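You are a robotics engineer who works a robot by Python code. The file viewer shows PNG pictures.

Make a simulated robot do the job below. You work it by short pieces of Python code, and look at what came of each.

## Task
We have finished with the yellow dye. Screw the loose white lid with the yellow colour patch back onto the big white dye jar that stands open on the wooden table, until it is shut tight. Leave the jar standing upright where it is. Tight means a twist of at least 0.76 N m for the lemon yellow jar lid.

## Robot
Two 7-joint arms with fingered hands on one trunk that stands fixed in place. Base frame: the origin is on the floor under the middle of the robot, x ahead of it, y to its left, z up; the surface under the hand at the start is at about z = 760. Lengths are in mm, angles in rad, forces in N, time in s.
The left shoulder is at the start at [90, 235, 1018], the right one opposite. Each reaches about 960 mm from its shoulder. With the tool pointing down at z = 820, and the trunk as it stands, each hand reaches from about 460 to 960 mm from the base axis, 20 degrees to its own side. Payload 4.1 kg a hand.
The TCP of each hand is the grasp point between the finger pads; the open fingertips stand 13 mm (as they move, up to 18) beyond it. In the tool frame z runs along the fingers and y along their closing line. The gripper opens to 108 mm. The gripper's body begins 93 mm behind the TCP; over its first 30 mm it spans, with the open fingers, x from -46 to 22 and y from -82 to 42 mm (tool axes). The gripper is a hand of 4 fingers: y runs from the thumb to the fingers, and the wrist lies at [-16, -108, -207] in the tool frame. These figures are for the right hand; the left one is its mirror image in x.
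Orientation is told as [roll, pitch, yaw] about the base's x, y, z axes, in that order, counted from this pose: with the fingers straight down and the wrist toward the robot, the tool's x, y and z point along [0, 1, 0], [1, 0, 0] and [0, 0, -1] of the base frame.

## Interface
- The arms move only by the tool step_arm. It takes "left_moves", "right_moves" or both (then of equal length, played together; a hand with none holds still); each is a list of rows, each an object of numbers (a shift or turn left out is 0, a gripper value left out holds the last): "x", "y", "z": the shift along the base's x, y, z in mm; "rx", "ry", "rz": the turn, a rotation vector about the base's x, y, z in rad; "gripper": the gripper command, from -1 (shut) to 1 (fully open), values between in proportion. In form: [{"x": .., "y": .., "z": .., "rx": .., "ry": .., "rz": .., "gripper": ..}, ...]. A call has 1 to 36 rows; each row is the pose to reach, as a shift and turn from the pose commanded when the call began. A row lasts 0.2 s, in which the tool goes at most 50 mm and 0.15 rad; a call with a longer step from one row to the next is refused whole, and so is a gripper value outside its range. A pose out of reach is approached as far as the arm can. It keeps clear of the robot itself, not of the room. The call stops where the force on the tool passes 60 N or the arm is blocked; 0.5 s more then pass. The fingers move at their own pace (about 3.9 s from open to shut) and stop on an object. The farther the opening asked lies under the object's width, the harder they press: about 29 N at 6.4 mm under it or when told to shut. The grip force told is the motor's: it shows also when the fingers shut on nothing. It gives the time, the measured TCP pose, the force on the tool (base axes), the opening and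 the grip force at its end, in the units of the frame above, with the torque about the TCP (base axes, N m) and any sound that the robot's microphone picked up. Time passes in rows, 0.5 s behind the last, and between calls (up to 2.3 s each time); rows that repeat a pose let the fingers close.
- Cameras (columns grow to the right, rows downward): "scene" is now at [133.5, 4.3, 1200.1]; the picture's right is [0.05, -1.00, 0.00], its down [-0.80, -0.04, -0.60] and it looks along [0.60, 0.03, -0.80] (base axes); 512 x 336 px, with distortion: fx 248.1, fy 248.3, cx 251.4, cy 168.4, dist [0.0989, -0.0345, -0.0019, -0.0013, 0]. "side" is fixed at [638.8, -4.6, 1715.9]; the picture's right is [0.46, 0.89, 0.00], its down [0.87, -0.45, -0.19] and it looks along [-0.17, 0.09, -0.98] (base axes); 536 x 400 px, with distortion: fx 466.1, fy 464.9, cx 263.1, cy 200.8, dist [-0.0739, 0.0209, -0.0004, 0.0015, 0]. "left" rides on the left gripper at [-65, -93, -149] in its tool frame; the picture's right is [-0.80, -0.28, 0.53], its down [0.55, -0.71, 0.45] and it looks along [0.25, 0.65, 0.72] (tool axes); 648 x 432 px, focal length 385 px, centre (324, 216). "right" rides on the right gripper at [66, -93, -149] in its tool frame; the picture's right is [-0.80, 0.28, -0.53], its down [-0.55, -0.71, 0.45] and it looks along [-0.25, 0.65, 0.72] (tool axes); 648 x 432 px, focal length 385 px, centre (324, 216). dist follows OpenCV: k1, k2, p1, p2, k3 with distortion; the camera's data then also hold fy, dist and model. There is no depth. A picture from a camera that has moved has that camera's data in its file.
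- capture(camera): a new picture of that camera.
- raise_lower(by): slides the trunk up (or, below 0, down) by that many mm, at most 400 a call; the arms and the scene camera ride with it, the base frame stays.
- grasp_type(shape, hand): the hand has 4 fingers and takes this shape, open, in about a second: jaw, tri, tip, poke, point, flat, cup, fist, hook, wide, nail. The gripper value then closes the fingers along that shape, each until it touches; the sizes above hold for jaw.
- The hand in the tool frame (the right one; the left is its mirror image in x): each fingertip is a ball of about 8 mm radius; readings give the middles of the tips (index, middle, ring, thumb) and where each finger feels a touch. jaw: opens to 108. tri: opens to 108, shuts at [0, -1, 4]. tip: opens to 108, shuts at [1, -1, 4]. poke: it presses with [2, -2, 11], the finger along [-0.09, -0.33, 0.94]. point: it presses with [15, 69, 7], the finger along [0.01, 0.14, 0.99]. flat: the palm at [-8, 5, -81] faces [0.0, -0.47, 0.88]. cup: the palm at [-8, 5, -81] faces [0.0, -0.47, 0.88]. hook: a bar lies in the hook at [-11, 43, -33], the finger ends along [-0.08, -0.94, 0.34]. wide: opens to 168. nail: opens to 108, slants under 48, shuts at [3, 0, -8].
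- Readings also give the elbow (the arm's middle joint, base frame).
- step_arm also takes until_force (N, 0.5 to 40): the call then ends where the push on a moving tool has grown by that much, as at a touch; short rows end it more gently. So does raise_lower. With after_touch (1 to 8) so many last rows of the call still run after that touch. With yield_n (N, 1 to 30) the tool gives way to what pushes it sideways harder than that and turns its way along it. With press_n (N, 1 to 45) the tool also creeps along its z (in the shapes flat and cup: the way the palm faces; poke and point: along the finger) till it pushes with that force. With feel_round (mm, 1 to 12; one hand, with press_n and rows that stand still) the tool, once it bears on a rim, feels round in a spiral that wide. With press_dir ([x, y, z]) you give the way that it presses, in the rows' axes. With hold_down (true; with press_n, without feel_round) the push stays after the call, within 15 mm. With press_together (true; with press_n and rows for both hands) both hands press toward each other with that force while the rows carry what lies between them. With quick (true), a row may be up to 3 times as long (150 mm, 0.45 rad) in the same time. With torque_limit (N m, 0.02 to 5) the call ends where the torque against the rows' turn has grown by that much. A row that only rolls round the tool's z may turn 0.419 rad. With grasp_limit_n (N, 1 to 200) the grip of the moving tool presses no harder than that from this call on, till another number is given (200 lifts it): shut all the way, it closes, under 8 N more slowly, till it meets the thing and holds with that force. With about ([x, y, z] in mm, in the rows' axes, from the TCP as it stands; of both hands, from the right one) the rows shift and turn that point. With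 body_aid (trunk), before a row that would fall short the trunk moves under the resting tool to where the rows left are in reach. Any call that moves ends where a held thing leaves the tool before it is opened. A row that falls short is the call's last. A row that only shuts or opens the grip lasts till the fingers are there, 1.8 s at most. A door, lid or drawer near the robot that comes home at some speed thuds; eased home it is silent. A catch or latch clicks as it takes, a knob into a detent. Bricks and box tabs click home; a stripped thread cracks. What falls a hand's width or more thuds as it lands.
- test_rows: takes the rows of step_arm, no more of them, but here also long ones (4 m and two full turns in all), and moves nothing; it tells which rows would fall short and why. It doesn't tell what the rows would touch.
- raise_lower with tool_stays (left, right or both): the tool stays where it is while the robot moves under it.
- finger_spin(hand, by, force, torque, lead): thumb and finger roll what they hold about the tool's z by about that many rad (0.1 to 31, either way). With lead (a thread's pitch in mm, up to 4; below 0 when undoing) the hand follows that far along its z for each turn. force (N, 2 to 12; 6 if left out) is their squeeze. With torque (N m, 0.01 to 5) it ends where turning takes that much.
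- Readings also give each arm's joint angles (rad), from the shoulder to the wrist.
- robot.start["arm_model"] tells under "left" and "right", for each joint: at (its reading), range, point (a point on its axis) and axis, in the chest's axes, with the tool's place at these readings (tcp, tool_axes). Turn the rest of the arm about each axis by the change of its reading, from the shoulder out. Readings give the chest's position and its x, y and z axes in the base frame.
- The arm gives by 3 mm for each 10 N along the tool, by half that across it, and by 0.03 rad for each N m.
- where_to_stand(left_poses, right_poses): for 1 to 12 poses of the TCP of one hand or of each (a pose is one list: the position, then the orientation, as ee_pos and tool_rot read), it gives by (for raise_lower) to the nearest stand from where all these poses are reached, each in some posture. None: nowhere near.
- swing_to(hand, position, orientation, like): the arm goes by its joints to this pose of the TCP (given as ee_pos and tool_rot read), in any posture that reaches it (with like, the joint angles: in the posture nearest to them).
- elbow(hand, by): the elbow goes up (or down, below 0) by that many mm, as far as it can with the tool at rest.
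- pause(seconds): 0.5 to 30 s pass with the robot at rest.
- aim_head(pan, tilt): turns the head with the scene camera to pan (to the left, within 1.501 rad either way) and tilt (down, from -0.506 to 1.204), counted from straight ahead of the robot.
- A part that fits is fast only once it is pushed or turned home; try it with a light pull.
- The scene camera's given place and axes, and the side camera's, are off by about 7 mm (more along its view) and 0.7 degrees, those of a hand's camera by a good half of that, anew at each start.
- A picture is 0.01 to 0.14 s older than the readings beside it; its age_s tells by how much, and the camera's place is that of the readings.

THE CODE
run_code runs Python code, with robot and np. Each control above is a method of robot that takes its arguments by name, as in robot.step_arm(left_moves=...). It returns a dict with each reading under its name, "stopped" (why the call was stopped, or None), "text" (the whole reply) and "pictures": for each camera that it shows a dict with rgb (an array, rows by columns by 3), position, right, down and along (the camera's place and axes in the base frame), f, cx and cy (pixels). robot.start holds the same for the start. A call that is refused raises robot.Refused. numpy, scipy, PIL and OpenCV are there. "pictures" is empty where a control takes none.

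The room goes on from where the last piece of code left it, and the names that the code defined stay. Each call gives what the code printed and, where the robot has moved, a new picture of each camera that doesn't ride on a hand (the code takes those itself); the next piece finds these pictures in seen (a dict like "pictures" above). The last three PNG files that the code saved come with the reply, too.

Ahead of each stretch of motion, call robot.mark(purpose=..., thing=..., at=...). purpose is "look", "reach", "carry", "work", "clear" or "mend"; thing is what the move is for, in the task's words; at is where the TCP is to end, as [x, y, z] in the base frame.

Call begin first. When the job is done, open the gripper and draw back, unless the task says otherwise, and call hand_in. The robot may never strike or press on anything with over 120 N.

Request:
begin()

```text
The code runs in /workdir/runs/start0.
t: 0.0
left_ee_pos: [483.1, 308.6, 1053.1]
left_tool_rot: [0.001, 0.001, 0.0]
left_ft_force: [0.4, -0.4, 0.4]
left_ft_torque: [0.0, 0.01, -0.02]
left_grip_width: 107.3
left_finger_force: 0.1
left_shape: jaw
left_fingertips: [[-9.2, 61.1, 3.5], [10.2, 62.4, 3.9], [28.4, 61.8, -0.3], [6.6, -61.6, 2.3]]
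left_joint angles: [1.178, 1.477, -0.33, 2.002, -1.602, 1.766, -2.349]
left_elbow: [245.4, 581.6, 1090.3]
right_ee_pos: [621.5, -195.9, 1022.2]
right_tool_rot: [0.001, 0.003, 0.001]
right_ft_force: [-0.3, 0.1, -0.5]
right_ft_torque: [-0.02, 0.01, 0.0]
right_grip_width: 107.9
right_finger_force: 0.0
right_shape: jaw
right_fingertips: [[9.0, 61.9, 4.8], [-9.8, 62.4, 4.3], [-28.0, 62.2, 0.1], [-6.4, -60.0, 2.4]]
right_joint angles: [1.339, 1.037, -0.675, 2.107, 1.225, -1.815, 1.194]
right_elbow: [384.4, -478.1, 1050.7]
trunk travel left (down, up): [-512.0, 428.0]
chest position: [3.5, 1.1, 1005.1]
chest axes: [[1.0, -0.0002, -0.0037], [0.0002, 1.0, -0.0006], [0.0037, 0.0006, 1.0]]
head pan, tilt: [0.045, 0.925]
at 0 s; pictures: scene, side
```

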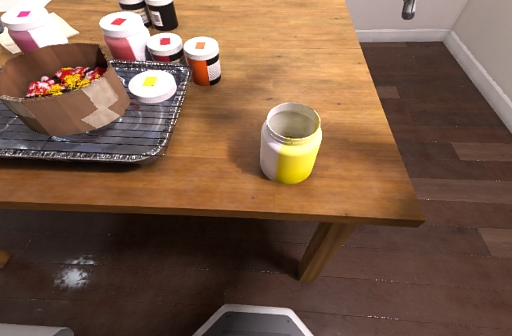

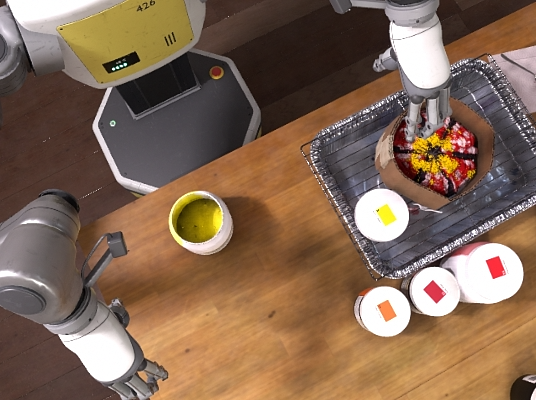

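```python
import cv2, json
from PIL import Image
S=robot.start
print(S.keys())
print(S['text'])
print(json.dumps(S['arm_model'],default=lambda o:o.tolist() if hasattr(o,'tolist') else str(o)))
P={}
for c in ['scene','side','left','right']:
    r=robot.capture(camera=c)
    P[c]=r['pictures'][c]
    print(c,{k:v for k,v in P[c].items() if k!='rgb'})
def save(name,rgb,box=None,s=3):
    im=Image.fromarray(np.asarray(rgb).astype(np.uint8))
    if box: im=im.crop(box)
    im=im.resize((int(im.width*s),int(im.height*s)),Image.LANCZOS)
    im.save(name)
save('a.png',P['scene']['rgb'],s=3)
save('b.png',P['side']['rgb'],s=3)
save('c.png',np.concatenate([P['left']['rgb'],P['right']['rgb']],1),s=1.3)
```

```text
dict_keys(['stopped', 'text', 't', 'left_ee_pos', 'left_tool_rot', 'left_ft_force', 'left_ft_torque', 'left_grip_width', 'left_finger_force', 'left_shape', 'left_fingertips', 'left_joint angles', 'left_elbow', 'right_ee_pos', 'right_tool_rot', 'right_ft_force', 'right_ft_torque', 'right_grip_width', 'right_finger_force', 'right_shape', 'right_fingertips', 'right_joint angles', 'right_elbow', 'trunk travel left (down, up)', 'chest position', 'chest axes', 'head pan, tilt', 'pictures', 'arm_model'])
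t: 0.0
left_ee_pos: [483.1, 308.6, 1053.1]
left_tool_rot: [0.001, 0.001, 0.0]
left_ft_force: [0.4, -0.4, 0.4]
left_ft_torque: [0.0, 0.01, -0.02]
left_grip_width: 107.3
left_finger_force: 0.1
left_shape: jaw
left_fingertips: [[-9.2, 61.1, 3.5], [10.2, 62.4, 3.9], [28.4, 61.8, -0.3], [6.6, -61.6, 2.3]]
left_joint angles: [1.178, 1.477, -0.33, 2.002, -1.602, 1.766, -2.349]
left_elbow: [245.4, 581.6, 1090.3]
right_ee_pos: [621.5, -195.9, 1022.2]
right_tool_rot: [0.001, 0.003, 0.001]
right_ft_force: [-0.3, 0.1, -0.5]
right_ft_torque: [-0.02, 0.01, 0.0]
right_grip_width: 107.9
right_finger_force: 0.0
right_shape: jaw
right_fingertips: [[9.0, 61.9, 4.8], [-9.8, 62.4, 4.3], [-28.0, 62.2, 0.1], [-6.4, -60.0, 2.4]]
right_joint angles: [1.339, 1.037, -0.675, 2.107, 1.225, -1.815, 1.194]
right_elbow: [384.4, -478.1, 1050.7]
trunk travel left (down, up): [-512.0, 428.0]
chest position: [3.5, 1.1, 1005.1]
chest axes: [[1.0, -0.0002, -0.0037], [0.0002, 1.0, -0.0006], [0.0037, 0.0006, 1.0]]
head pan, tilt: [0.045, 0.925]
{"left": {"at": [1.1774, 1.47568, -0.32917, 2.00207, -1.60274, 1.76662, -2.34886], "range": [[-1.15192, 2.96706], [-0.40143, 2.56563], [-2.56563, 2.56563], [0.03491, 2.51327], [-2.86234, 2.86234], [-2.00713, 2.00713], [-3.00197, 3.00197]], "point": [[66.3, 165.1, 0.6], [86.3, 234.7, 13.6], [127.1, 341.0, 28.9], [242.3, 578.1, 86.5], [306.2, 526.3, 159.9], [365.6, 323.6, 260.1], [399.0, 323.6, 216.4]], "axis": [[0.0011, -0.9552, -0.2961], [0.3801, -0.2735, 0.8836], [-0.355, -0.9253, -0.1336], [0.6854, -0.1604, -0.7103], [-0.4292, 0.699, -0.572], [0.566, 0.7017, 0.4328], [-0.6069, -0.0006, 0.7948]], "slides": [false, false, false, false, false, false, false], "tcp": [475.2, 307.6, 53.8], "tool_axes": [[-0.0001, 1.0, 0.0007], [1.0, 0.0001, 0.0064], [0.0064, 0.0007, -1.0]]},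 "right": {"at": [1.33954, 1.0362, -0.67579, 2.10609, 1.22487, -1.81567, 1.19398], "range": [[-1.15192, 2.96706], [-0.40143, 2.56563], [-2.56563, 2.56563], [0.03491, 2.51327], [-2.86234, 2.86234], [-2.00713, 2.00713], [-3.00197, 3.00197]], "point": [[66.3, -166.2, 0.5], [87.4, -234.9, 16.5], [170.2, -314.3, 20.9], [381.9, -479.6, 47.0], [425.3, -392.8, 99.3], [504.0, -214.3, 228.1], [537.4, -214.3, 184.3]], "axis": [[-0.0011, -0.9555, 0.295], [-0.2258, -0.2871, -0.9309], [0.7211, -0.6918, 0.0385], [-0.3698, -0.3374, 0.8657], [0.136, 0.902, 0.4097], [0.7392, -0.3677, 0.5642], [0.6069, 0.0007, -0.7948]], "slides": [false, false, false, false, false, false, false], "tcp": [613.6, -198.0, 21.8], "tool_axes": [[-0.0006, 1.0, 0.0004], [1.0, 0.0006, 0.0064], [0.0064, 0.0004, -1.0]]}}
scene {'position': array([ 133.5,    4.3, 1200.1]), 'right': array([ 4.56e-02, -9.99e-01,  4.00e-04]), 'down': array([-0.7999, -0.0368, -0.599 ]), 'along': array([ 0.5984,  0.027 , -0.8008]), 'f': 248.1, 'cx': 251.4, 'cy': 168.4, 'fy': 248.3, 'dist': array([ 0.0989, -0.0345, -0.0019, -0.0013,  0.    ]), 'model': 'radial', 'age_s': 0.033}
side {'position': array([ 638.8,   -4.6, 1715.9]), 'right': array([0.4605, 0.8877, 0.    ]), 'down': array([ 0.8708, -0.4517, -0.1942]), 'along': array([-0.1724,  0.0894, -0.981 ]), 'f': 466.1, 'cx': 263.1, 'cy': 200.8, 'fy': 464.9, 'dist': array([-0.0739,  0.0209, -0.0004,  0.0015,  0.    ]), 'model': 'radial', 'age_s': 0.035}
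left {'position': array([ 390.6,  243.3, 1204.7]), 'right': array([-0.2836, -0.7984, -0.5312]), 'down': array([-0.7061,  0.5487, -0.4476]), 'along': array([ 0.6489,  0.2482, -0.7194]), 'f': 385.2, 'cx': 324.0, 'cy': 216.0, 'age_s': 0.037}
right {'position': array([ 528.9, -131.9, 1172.4]), 'right': array([ 0.2836, -0.7971,  0.5331]), 'down': array([-0.7059, -0.5498, -0.4466]), 'along': array([ 0.6491, -0.2496, -0.7185]), 'f': 385.2, 'cx': 324.0, 'cy': 216.0, 'age_s': 0.04}
at 0 s; pictures: a.png, b.png, c.png
```

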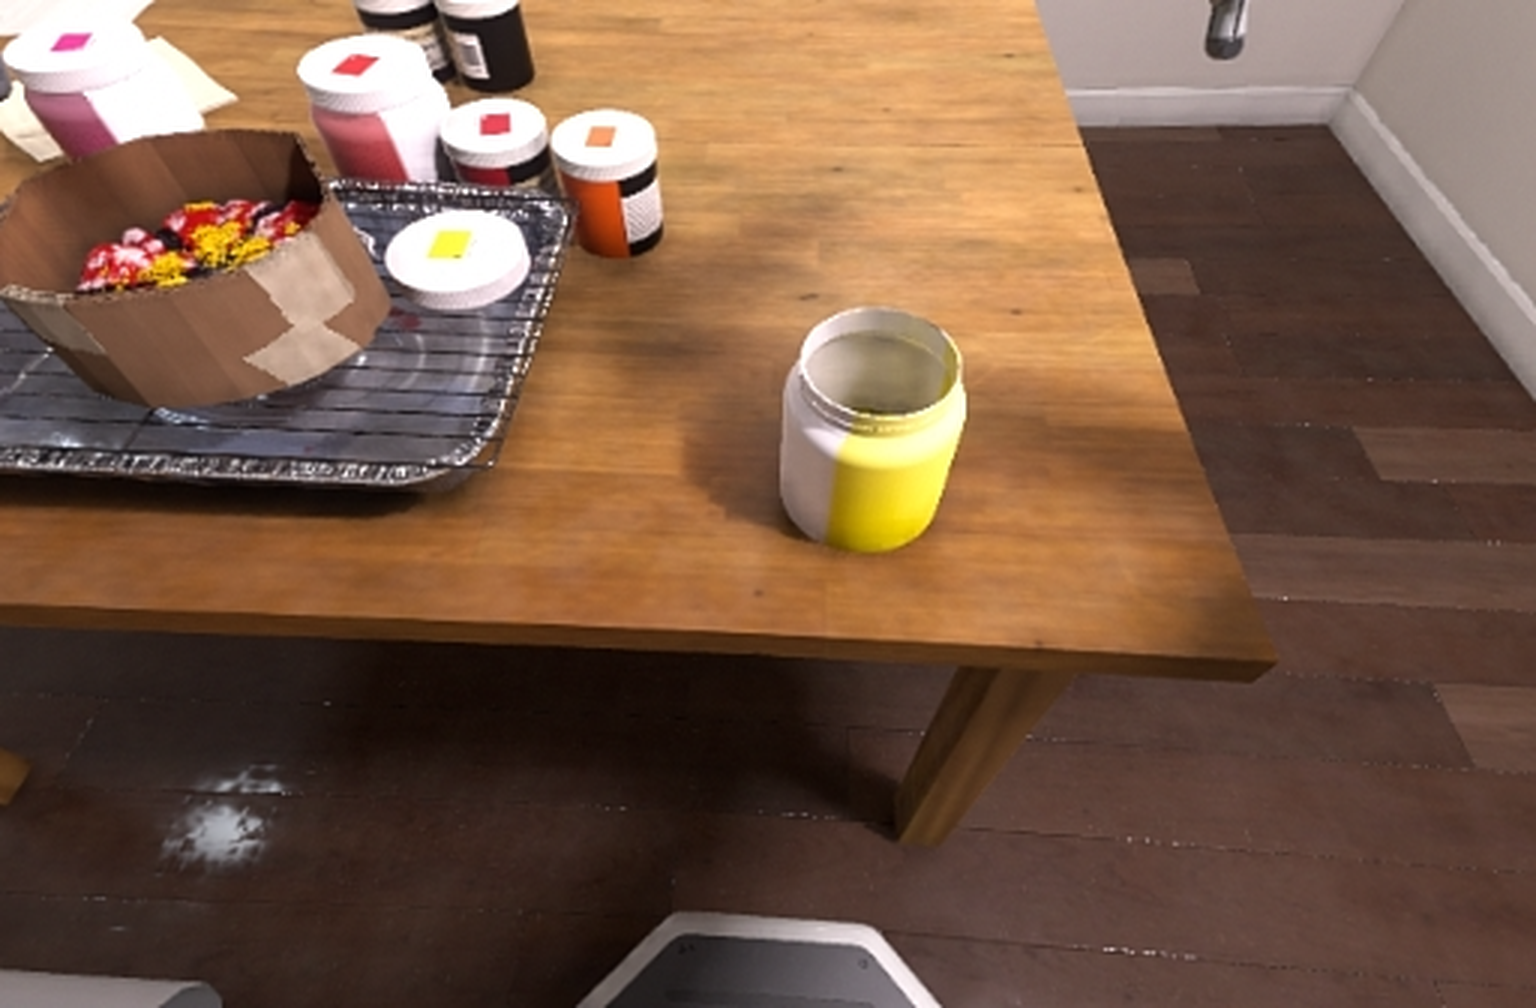

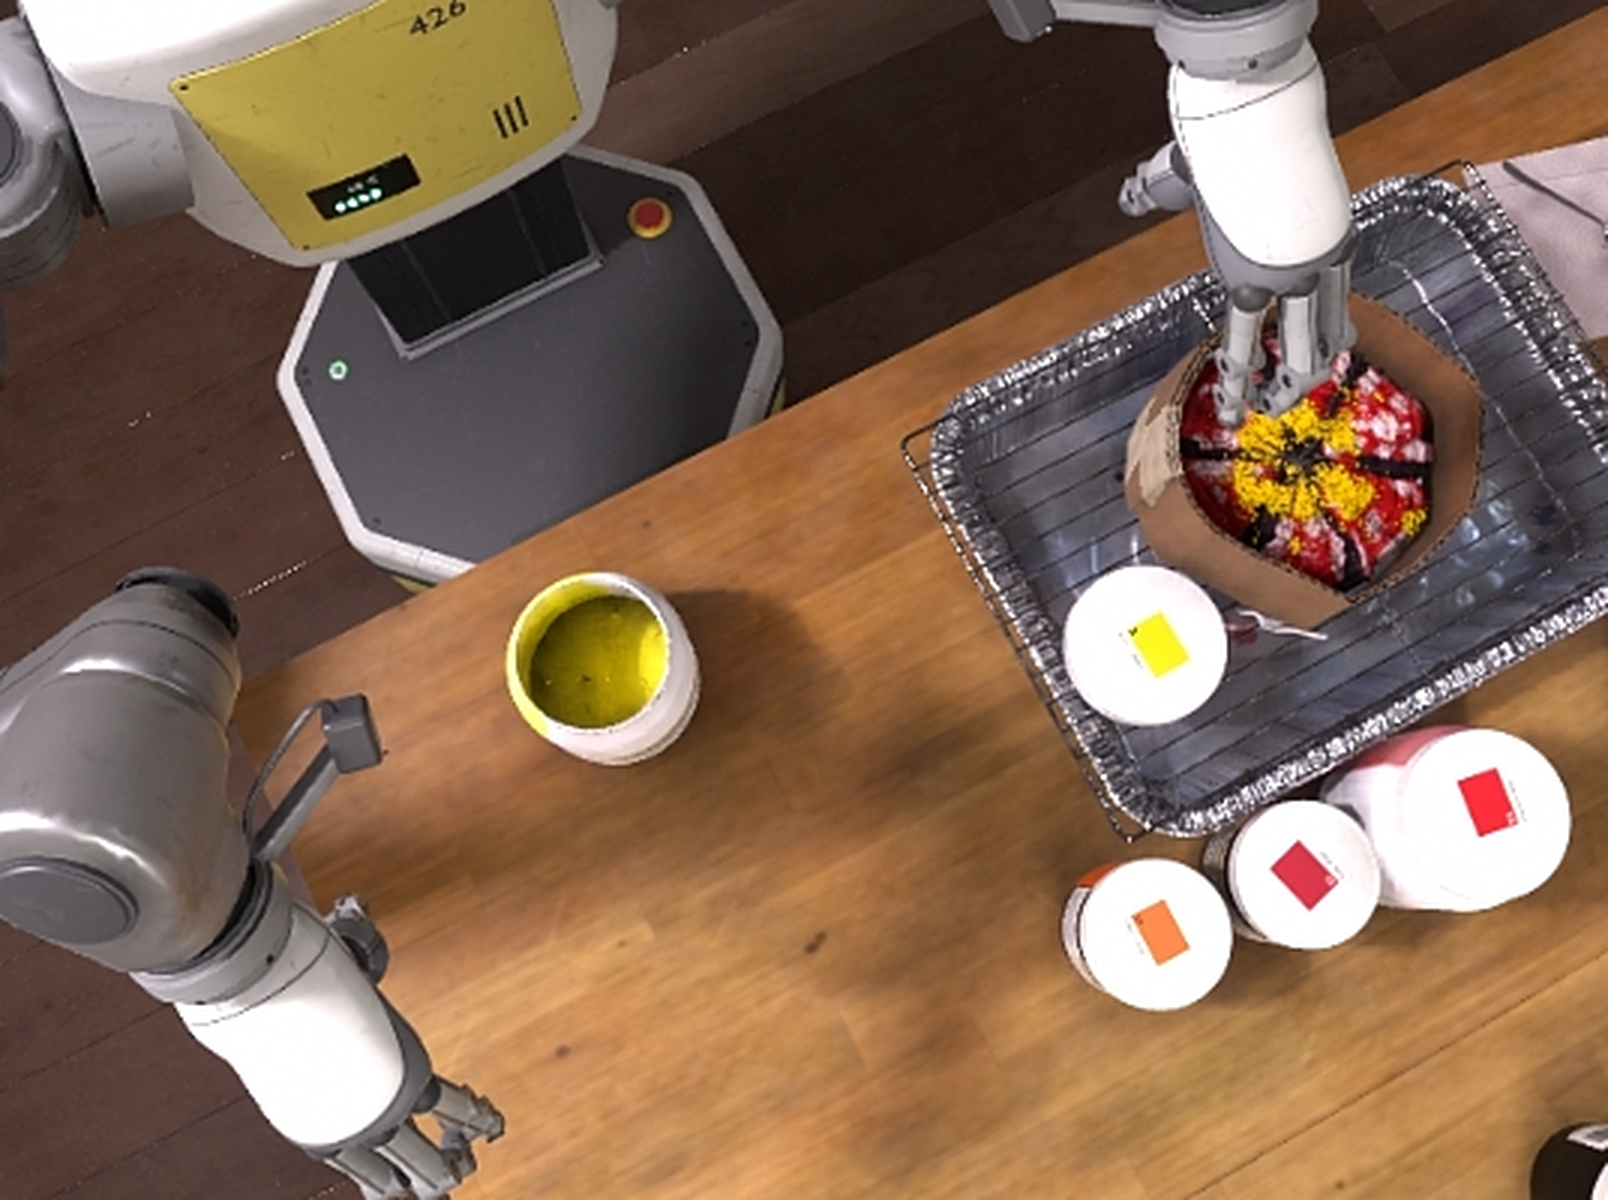

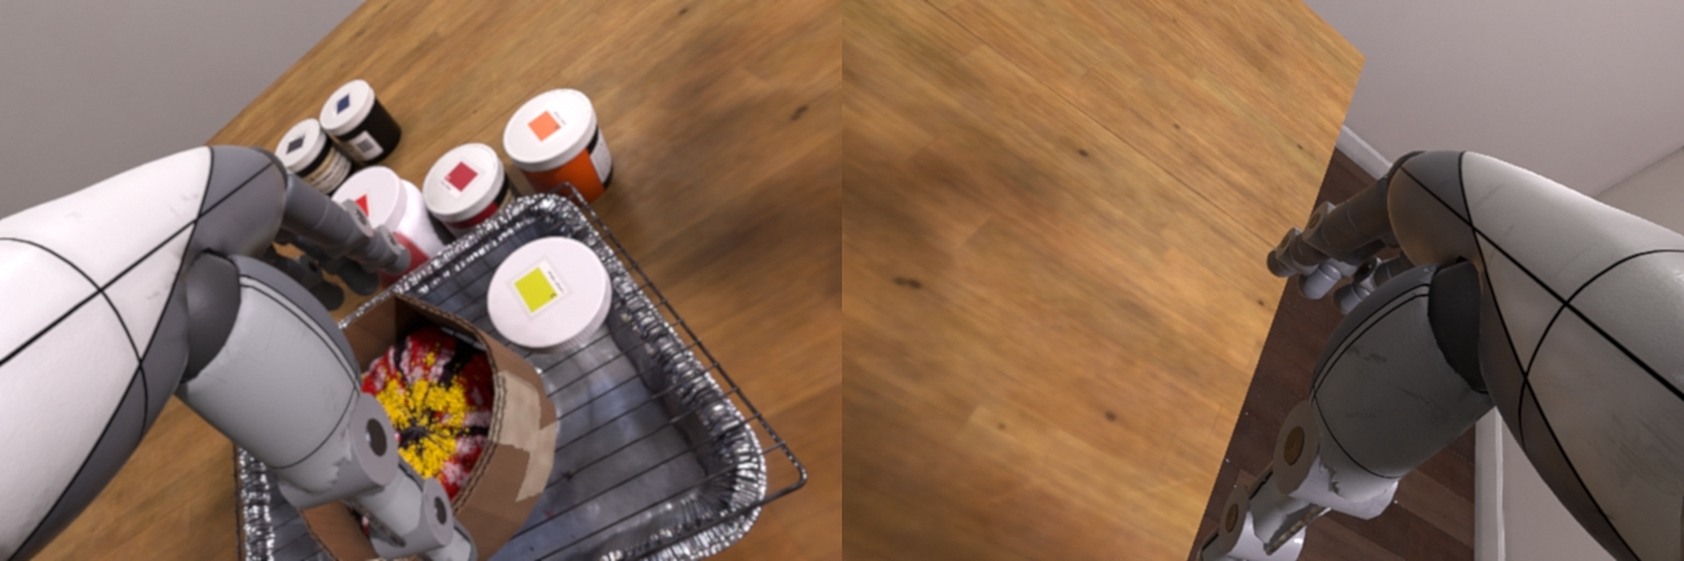

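```python
from scipy.optimize import least_squares
from scipy.spatial.transform import Rotation as Rot
def KD(p):
    K=np.array([[p['f'],0,p['cx']],[0,p.get('fy',p['f']),p['cy']],[0,0,1.]])
    D=np.array(p.get('dist',np.zeros(5)),float)
    return K,D
def Rm(p): return np.array([p['right'],p['down'],p['along']],float)
def proj(p,X):
    X=np.atleast_2d(np.array(X,float))
    K,D=KD(p)
    Xc=(X-np.array(p['position']))@Rm(p).T
    uv,_=cv2.projectPoints(Xc,np.zeros(3),np.zeros(3),K,D)
    return uv[:,0,:]
def ray(p,uv):
    K,D=KD(p)
    n=cv2.undistortPoints(np.array(uv,float).reshape(-1,1,2),K,D)[:,0,:]
    d=np.c_[n,np.ones(len(n))]@Rm(p)
    return d/np.linalg.norm(d,axis=1,keepdims=True)
def onz(p,uv,z):
    d=ray(p,uv); o=np.array(p['position'])
    return o+d*((z-o[2])/d[:,2])[:,None]
def tri(obs):
    A=np.zeros((3,3));b=np.zeros(3);L=[]
    for p,uv in obs:
        d=ray(p,uv)[0];o=np.array(p['position']);M=np.eye(3)-np.outer(d,d);A+=M;b+=M@o;L.append((M,o))
    X=np.linalg.solve(A,b)
    return X,[float(np.linalg.norm(M@(X-o))) for M,o in L]
def crop(p,box,s,pts=None):
    im=Image.fromarray(np.asarray(p['rgb']).astype(np.uint8)).crop(box)
    im=np.array(im.resize((int(im.width*s),int(im.height*s)),Image.BICUBIC))
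    if pts is not None:
        for q in pts:
            cv2.circle(im,(int(round((q[0]+0.5-box[0])*s)),int(round((q[1]+0.5-box[1])*s))),1,(255,0,0),-1)
    return im
def sv(name,*ims):
    h=max(i.shape[0] for i in ims)
    ims=[np.pad(i,((0,h-i.shape[0]),(0,0),(0,0))) for i in ims]
    Image.fromarray(np.concatenate(ims,1)).save(name)
sv('a.png',crop(P['scene'],(245,90,345,190),8),crop(P['side'],(155,175,255,275),8))
sv('b.png',crop(P['scene'],(115,50,195,120),8),crop(P['side'],(342,175,432,255),8))
sv('c.png',crop(P['left'],(350,160,500,290),6))
# yellow patch
for c,box in [('scene',(135,70,165,95)),('side',(370,200,405,232)),('left',(385,195,440,250))]:
    a=P[c]['rgb'][box[1]:box[3],box[0]:box[2]].astype(float)
    m=(a[...,0]-a[...,2]>70)&(a[...,1]-a[...,2]>70)
    ys,xs=np.nonzero(m);print(c,xs.mean()+box[0],ys.mean()+box[1],m.sum())
```

```text
scene 149.4392523364486 81.00934579439252 107
side 385.80073800738006 214.44280442804427 271
left 411.6292682926829 222.7560975609756 615
at 0 s; pictures: a.png, b.png, c.png
```

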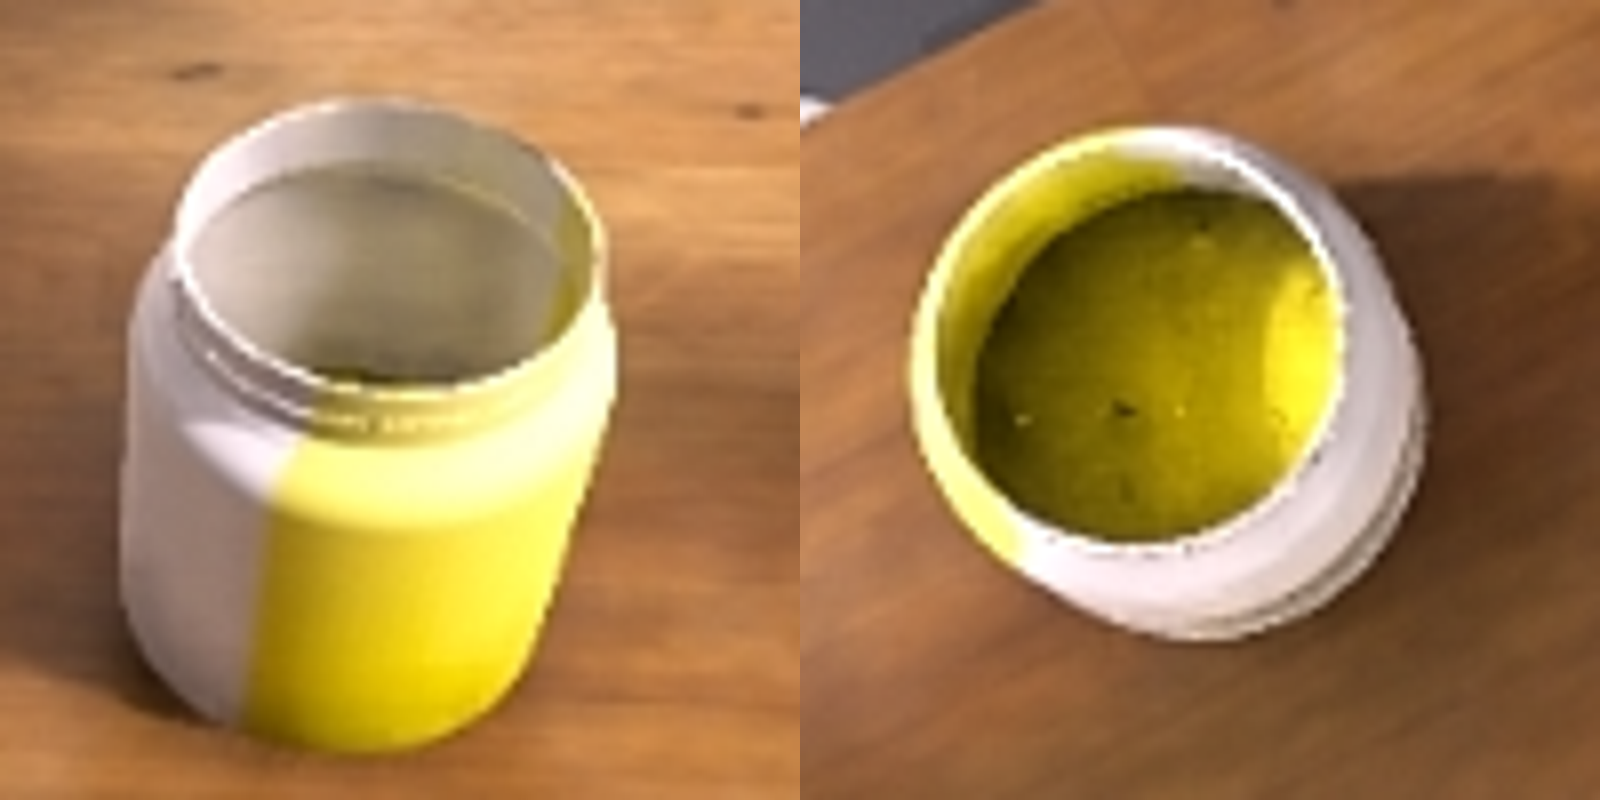

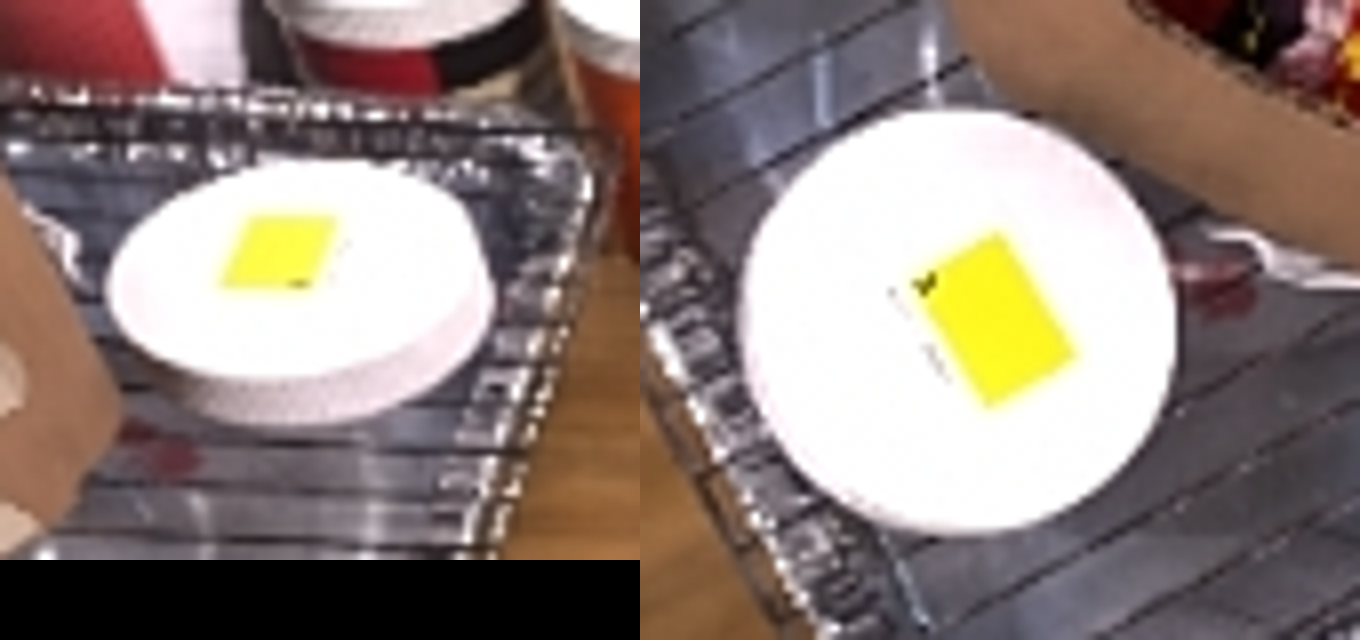

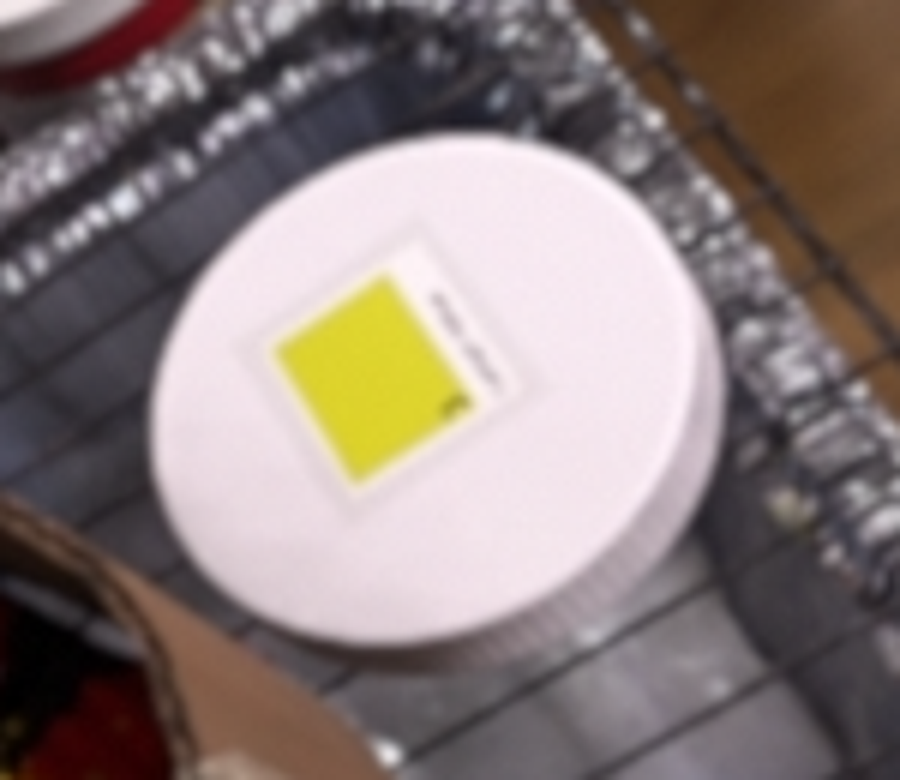

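```python
def px(pts,box,s,off=0): return np.array([[(x-off)/s+box[0]-0.5,y/s+box[1]-0.5] for x,y in pts])
print('patch',tri([(P['scene'],(149.44,81.0)),(P['side'],(385.8,214.44)),(P['left'],(411.63,222.76))]))
print(tri([(P['scene'],(149.44,81.0)),(P['side'],(385.8,214.44))]),tri([(P['side'],(385.8,214.44)),(P['left'],(411.63,222.76))]),tri([(P['scene'],(149.44,81.0)),(P['left'],(411.63,222.76))]))
rim_sc=px([(180,240),(195,190),(250,132),(330,102),(400,100),(480,122),(550,165),(595,225),(598,275),(565,335),(500,375),(410,392),(330,385),(250,350),(200,295)],(245,90),8)
rim_sd=px([(930,345),(950,260),(1010,185),(1090,145),(1170,143),(1250,175),(1310,240),(1340,330),(1325,425),(1265,505),(1190,542),(1110,548),(1030,518),(965,455)],(155,175),8,800)
lid_l=px([(152,430),(175,330),(240,235),(340,160),(450,132),(550,148),(640,210),(690,300),(690,380),(650,480),(570,570),(480,625),(380,645),(280,625),(200,560),(162,490)],(350,160),6)
lid_sd=px([(960,108),(1060,130),(1140,200),(1178,310),(1150,425),(1070,505),(970,528),(860,495),(785,420),(755,320),(780,215),(860,135)],(342,175),8,640)
lid_sc=px([(107,290),(135,235),(220,180),(330,158),(420,175),(470,220),(470,260),(420,325),(330,368),(240,378),(160,360),(118,325)],(115,50),8)
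def fitc(X):
    f=lambda q: np.hypot(X[:,0]-q[0],X[:,1]-q[1])-q[2]
    r=least_squares(f,[X[:,0].mean(),X[:,1].mean(),40]);return r.x,np.std(r.fun)
for z in range(855,895,5):
    print('rim',z,[np.round(np.r_[fitc(onz(P[c],u,z))[0],fitc(onz(P[c],u,z))[1]],1) for c,u in [('scene',rim_sc),('side',rim_sd)]])
for z in range(800,850,5):
    print('lid',z,[np.round(np.r_[fitc(onz(P[c],u,z))[0],fitc(onz(P[c],u,z))[1]],1) for c,u in [('scene',lid_sc),('side',lid_sd),('left',lid_l)]])
# table knots
k=lambda x,y:(x/3-.5,y/3-.5)
print('knot1',tri([(P['scene'],k(809,297)),(P['side'],k(815,942)),(P['left'],(798/1.3-.5,112/1.3-.5))]))
print('knot2',tri([(P['scene'],k(1016,312)),(P['side'],k(562,1051))]))
print('knot3',tri([(P['scene'],k(759,593)),(P['side'],k(646,524))]))
```

```text
patch (array([621.5495294 , 265.44593123, 858.8523776 ]), [9.322807218778507, 4.47450730395378, 9.011977065312301])
(array([618.55843674, 259.05464053, 862.11579486]), [5.1193225404570715, 5.119322540456946]) (array([618.66012427, 269.16744357, 862.8573012 ]), [5.160990285096108, 5.160990285095945]) (array([641.21091576, 271.7189886 , 840.92053869]), [6.248726886246924, 6.248726886246799])
rim 855 [array([519. , -62.4,  52.8,   0.8]), array([458.1, -51.6,  48.4,   0.6])]
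rim 860 [array([513.4, -61.5,  52.1,   0.8]), array([459.2, -51.3,  48.1,   0.6])]
rim 865 [array([507.9, -60.5,  51.3,   0.8]), array([460.2, -51.1,  47.8,   0.6])]
rim 870 [array([502.3, -59.5,  50.5,   0.8]), array([461.3, -50.8,  47.5,   0.6])]
rim 875 [array([496.7, -58.6,  49.8,   0.8]), array([462.3, -50.5,  47.2,   0.6])]
rim 880 [array([491.1, -57.6,  49. ,   0.7]), array([463.4, -50.2,  47. ,   0.6])]
rim 885 [array([485.5, -56.6,  48.2,   0.7]), array([464.4, -50. ,  46.7,   0.6])]
rim 890 [array([479.9, -55.7,  47.5,   0.7]), array([465.5, -49.7,  46.4,   0.6])]
lid 800 [array([701.3, 292.7,  57.7,   1.4]), array([6.116e+02, 2.784e+02, 5.340e+01, 5.000e-01]), array([6.599e+02, 2.736e+02, 5.720e+01, 6.000e-01])]
lid 805 [array([694.2, 289.1,  57. ,   1.4]), array([6.117e+02, 2.768e+02, 5.310e+01, 5.000e-01]), array([6.566e+02, 2.733e+02, 5.650e+01, 6.000e-01])]
lid 810 [array([687.1, 285.5,  56.3,   1.4]), array([6.119e+02, 2.753e+02, 5.280e+01, 5.000e-01]), array([6.532e+02, 2.729e+02, 5.580e+01, 6.000e-01])]
lid 815 [array([680. , 281.9,  55.6,   1.4]), array([6.120e+02, 2.737e+02, 5.250e+01, 5.000e-01]), array([6.499e+02, 2.725e+02, 5.510e+01, 6.000e-01])]
lid 820 [array([672.9, 278.3,  54.9,   1.3]), array([6.122e+02, 2.722e+02, 5.220e+01, 5.000e-01]), array([6.466e+02, 2.721e+02, 5.440e+01, 6.000e-01])]
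lid 825 [array([665.9, 274.7,  54.1,   1.3]), array([6.123e+02, 2.706e+02, 5.190e+01, 5.000e-01]), array([6.433e+02, 2.718e+02, 5.370e+01, 6.000e-01])]
lid 830 [array([658.8, 271.1,  53.4,   1.3]), array([6.125e+02, 2.691e+02, 5.160e+01, 5.000e-01]), array([6.399e+02, 2.714e+02, 5.300e+01, 6.000e-01])]
lid 835 [array([651.7, 267.5,  52.7,   1.3]), array([6.126e+02, 2.675e+02, 5.130e+01, 5.000e-01]), array([6.366e+02, 2.710e+02, 5.230e+01, 6.000e-01])]
lid 840 [array([644.6, 263.9,  52. ,   1.3]), array([6.128e+02, 2.660e+02, 5.100e+01, 5.000e-01]), array([6.333e+02, 2.706e+02, 5.160e+01, 5.000e-01])]
lid 845 [array([637.5, 260.3,  51.3,   1.3]), array([6.129e+02, 2.645e+02, 5.070e+01, 5.000e-01]), array([6.300e+02, 2.703e+02, 5.090e+01, 5.000e-01])]
knot1 (array([689.33257567,  -8.96968259, 770.22003834]), [9.782977984487124, 6.7368123331974, 11.571622663716859])
knot2 (array([ 667.97669356, -191.83687392,  778.06265084]), [4.135196986957847, 4.135196986957905])
knot3 (array([378.0521786 ,  15.49073017, 779.61275241]), [2.3487178185089213, 2.3487178185089124])
at 0 s; pictures: none, as the robot has not moved
```

```python
np.set_printoptions(suppress=True,precision=2,linewidth=150)
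R0=np.array([[0,1,0],[1,0,0],[0,0,-1.]]).T
def toolR(rot): return Rot.from_euler('xyz',rot).as_matrix()@R0
def tips(r,h): return np.array(r[h+'_ee_pos'])+np.array(r[h+'_fingertips'])@toolR(r[h+'_tool_rot']).T
# average several frames
def avg(c,n=6):
    ps=[robot.capture(camera=c)['pictures'][c] for i in range(n)]
    p=dict(ps[0]);p['rgb']=np.mean([q['rgb'].astype(float) for q in ps],0).round().astype(np.uint8);return p
for c in P: P[c]=avg(c)
tl,tr=tips(S,'left'),tips(S,'right')
print(proj(P['side'],tl),proj(P['side'],tr),proj(P['scene'],tr),proj(P['left'],tl),proj(P['right'],tr))
sv('a.png',crop(P['side'],(360,40,470,160),7,proj(P['side'],tl)),crop(P['side'],(85,285,195,400),7,proj(P['side'],tr)))
sv('b.png',crop(P['left'],(200,140,340,260),6,proj(P['left'],tl)),crop(P['right'],(308,140,448,260),6,proj(P['right'],tr)))
sv('c.png',crop(P['scene'],(380,0,440,40),10,proj(P['scene'],tr)),crop(P['left'],(200,40,648,432),2.5))
```

```text
[[413.32 141.03]
 [424.52 136.28]
 [435.38 129.83]
 [381.34  69.66]] [[165.16 378.63]
 [153.57 385.08]
 [141.45 391.43]
 [119.83 307.21]] [[371.11 -11.61]
 [381.94 -12.18]
 [393.6  -15.15]
 [400.37  18.16]] [[313.86 201.95]
 [288.04 218.8 ]
 [260.67 232.91]
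 [364.31 440.26]] [[332.32 199.7 ]
 [357.91 216.36]
 [385.46 230.1 ]
 [282.82 433.71]]
at 0 s; pictures: a.png, b.png, c.png
```

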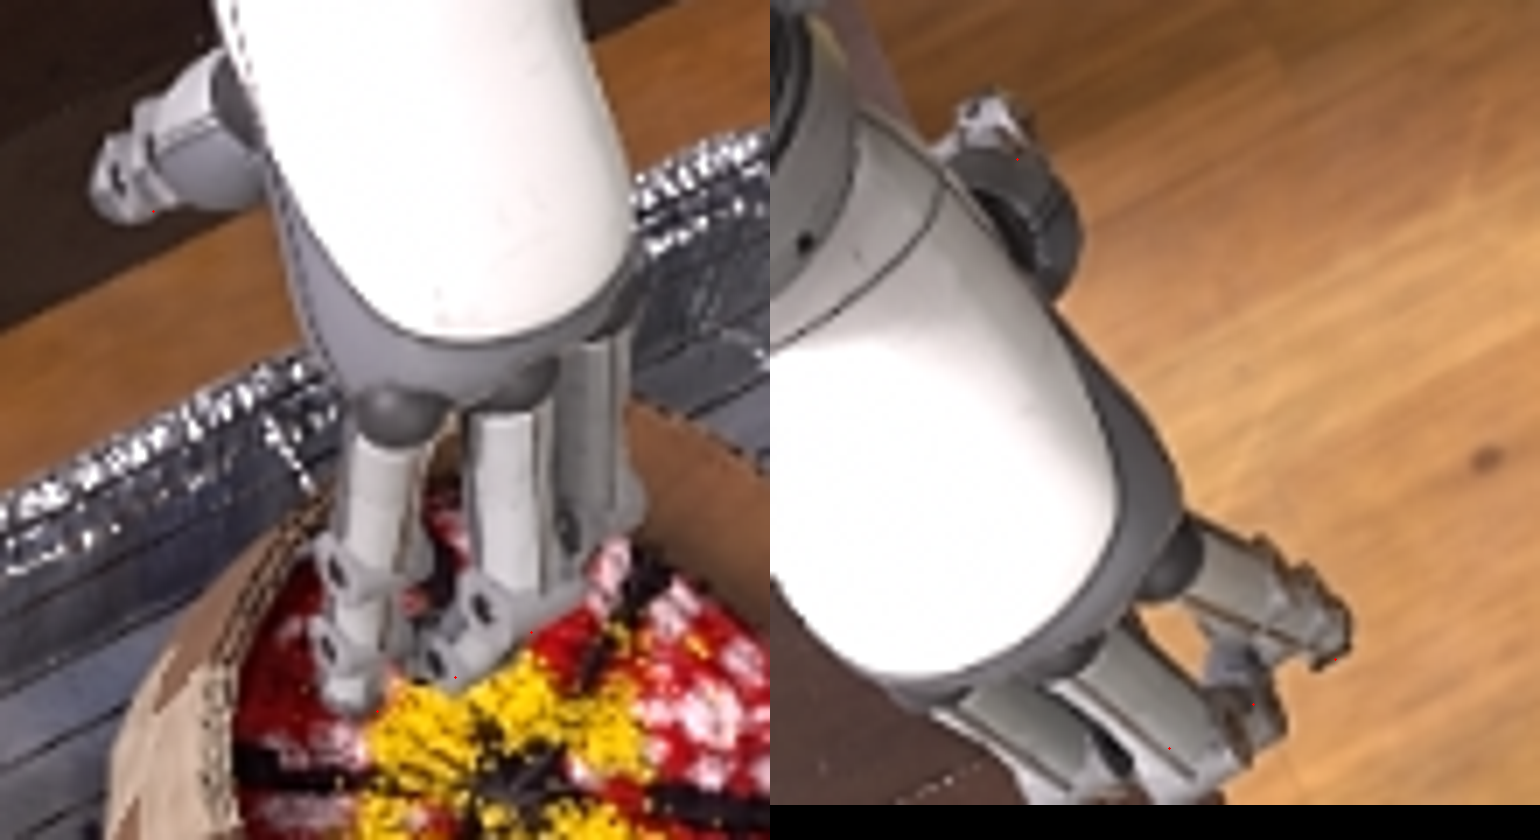

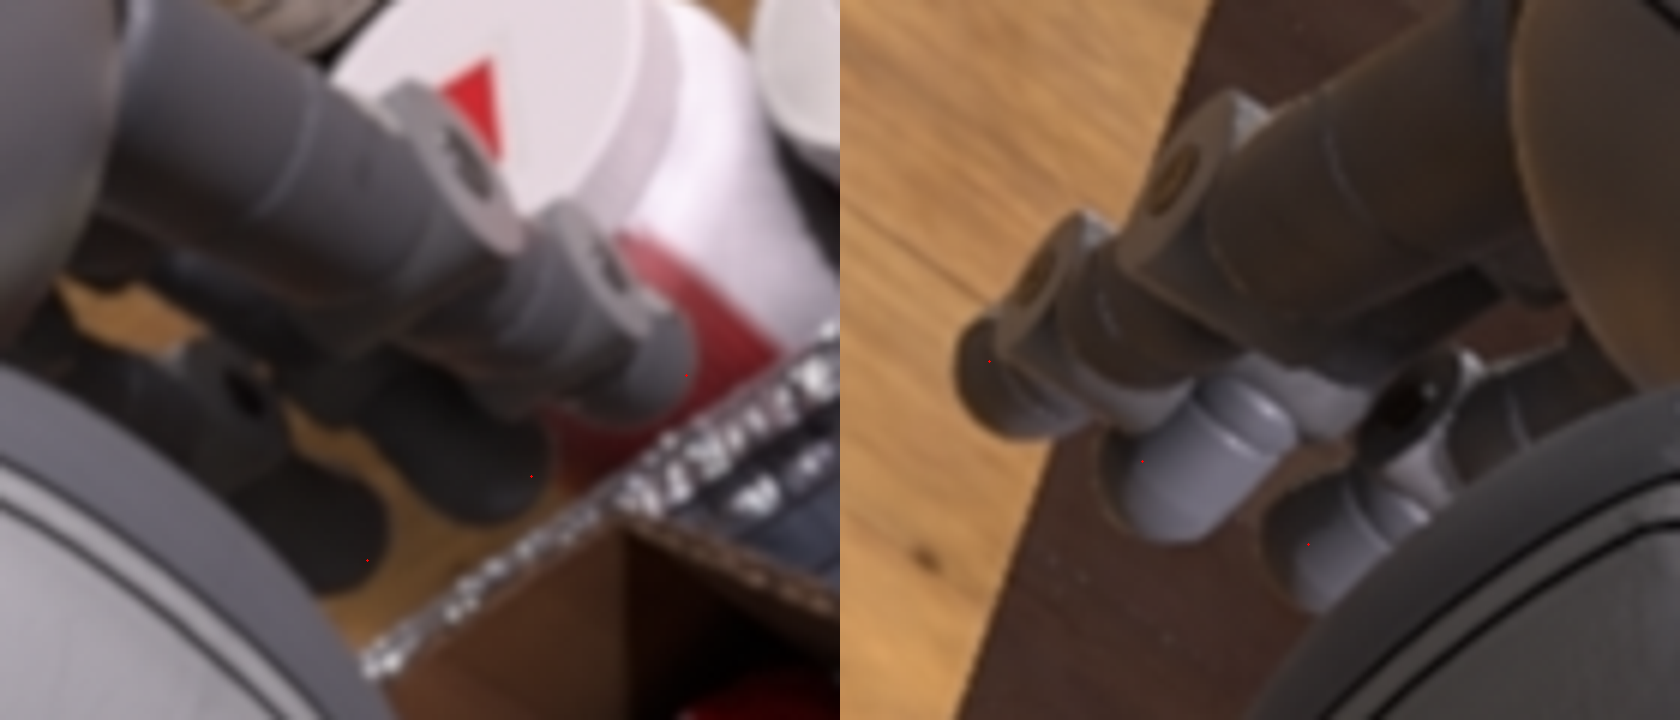

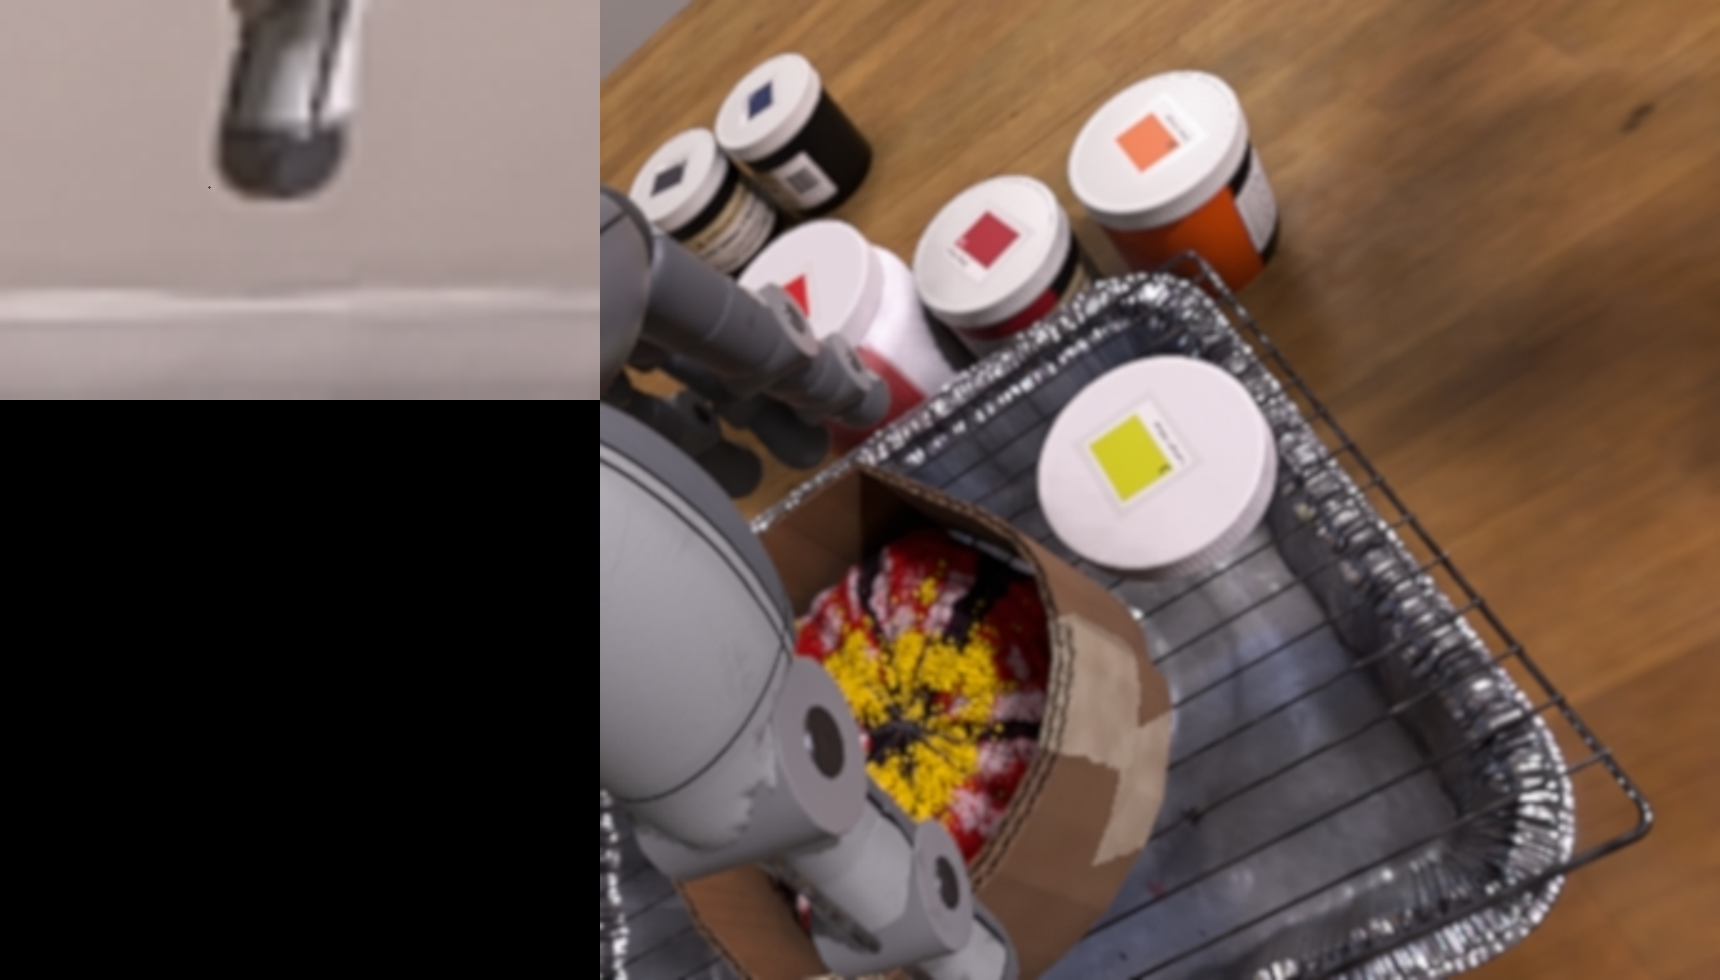

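```python
def blob(p,box,fn):
    a=p['rgb'][box[1]:box[3],box[0]:box[2]].astype(float)
    m=fn(a).astype(np.uint8)
    n,lab,st,cen=cv2.connectedComponentsWithStats(m)
    i=1+np.argmax(st[1:,4]);return cen[i]+np.array(box[:2])
redf=lambda a:(a[...,0]-a[...,2]>55)&(a[...,0]-a[...,1]>45)
def dark(p,uv,r=5):
    u,v=int(round(uv[0])),int(round(uv[1]))
    g=p['rgb'].astype(float).sum(2)
    d=cv2.GaussianBlur(g,(0,0),5)-cv2.GaussianBlur(g,(0,0),0.8)
    a=d[v-r:v+r+1,u-r:u+r+1];w=np.clip(a-0.45*a.max(),0,None)
    ys,xs=np.mgrid[v-r:v+r+1,u-r:u+r+1]
    return np.array([(w*xs).sum()/w.sum(),(w*ys).sum()/w.sum()])
print(proj(P['right'],[[689,-9,765],[668,-192,765]]))
LM={}
LM['yel']=[('scene',P['scene'],(149.44,81.0)),('side',P['side'],(385.8,214.44)),('left',P['left'],(411.63,222.76))]
LM['org']=[(c,P[c],blob(P[c],b,redf)) for c,b in [('scene',(192,39,210,52)),('side',(372,296,400,325)),('left',(402,80,435,112))]]
LM['dred']=[(c,P[c],blob(P[c],b,redf)) for c,b in [('scene',(157,35,174,47)),('side',(420,277,450,306)),('left',(338,120,372,152))]]
LM['red']=[(c,P[c],blob(P[c],b,redf)) for c,b in [('scene',(108,16,130,28)),('side',(482,252,510,282))]]
LM['k1']=[(c,P[c],dark(P[c],u,r)) for c,u,r in [('scene',k(809,297),5),('side',k(815,942),6),('left',(613.5,86),8),('right',(49.5,217),12)]]
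LM['k2']=[(c,P[c],dark(P[c],u)) for c,u in [('scene',k(1016,312)),('side',k(562,1051)),('right',(205.5,319.5))]]
LM['k3']=[(c,P[c],dark(P[c],u,3)) for c,u in [('scene',k(759,593)),('side',k(646,524))]]
LM['k4']=[(c,P[c],dark(P[c],u,3)) for c,u in [('side',k(623,944)),('right',(122.5,327))]]
LM['k5']=[(c,P[c],dark(P[c],u,3)) for c,u in [('scene',k(1079,189)),('right',(321.5,232))]]
LM['k6']=[(c,P[c],dark(P[c],u,3)) for c,u in [('scene',k(917,170)),('right',(185,117.5))]]
for n,o in LM.items(): print(n,[np.round(x[2],1) for x in o],tri([(x[1],x[2]) for x in o]))
```

```text
[[ 40.08 217.43]
 [198.35 329.04]]
yel [array([149.4,  81. ]), array([385.8, 214.4]), array([411.6, 222.8])] (array([621.55, 265.45, 858.85]), [9.322807218778507, 4.47450730395378, 9.011977065312301])
org [array([199.9,  45. ]), array([386.3, 310.3]), array([418.2,  96.6])] (array([773.82, 176.98, 862.39]), [10.579366473590673, 4.3882854163503024, 10.025800843860619])
dred [array([164.6,  41. ]), array([434.2, 291.4]), array([354.7, 135.4])] (array([784.55, 270.11, 863.78]), [10.424371968523506, 3.6454476518594308, 8.781222469266178])
red [array([118. ,  21.1]), array([495.4, 266.9])] (array([790.94, 369.34, 904.93]), [6.591965746465732, 6.591965746465684])
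k1 [array([269.3,  98.6]), array([271.1, 314.3]), array([615. ,  85.8]), array([ 52. , 217.7])] (array([692.58, -12.18, 765.56]), [7.91410507634812, 8.562670783525698, 10.719000379149021, 4.671591069183872])
k2 [array([338.3, 103.5]), array([186.9, 350.3]), array([206.4, 320.2])] (array([ 671.36, -192.67,  777.47]), [4.768541456790815, 4.784554764258341, 3.7752852500298335])
k3 [array([252.6, 197.2]), array([214.9, 174.5])] (array([378.5 ,  15.34, 778.6 ]), [2.4092102311405297, 2.409210231140524])
k4 [array([206.9, 314.3]), array([122.5, 327.9])] (array([ 627.72, -125.38,  787.99]), [4.403848308590507, 4.403848308590569])
k5 [array([358.6,  62.8]), array([321.9, 232.8])] (array([ 855.71, -278.99,  778.38]), [4.083967249236151, 4.083967249236144])
k6 [array([306.6,  53.7]), array([185. , 117.4])] (array([777.82, -88.36, 870.1 ]), [29.020445408938368, 29.020445408938404])
at 0 s; pictures: none, as the robot has not moved
```

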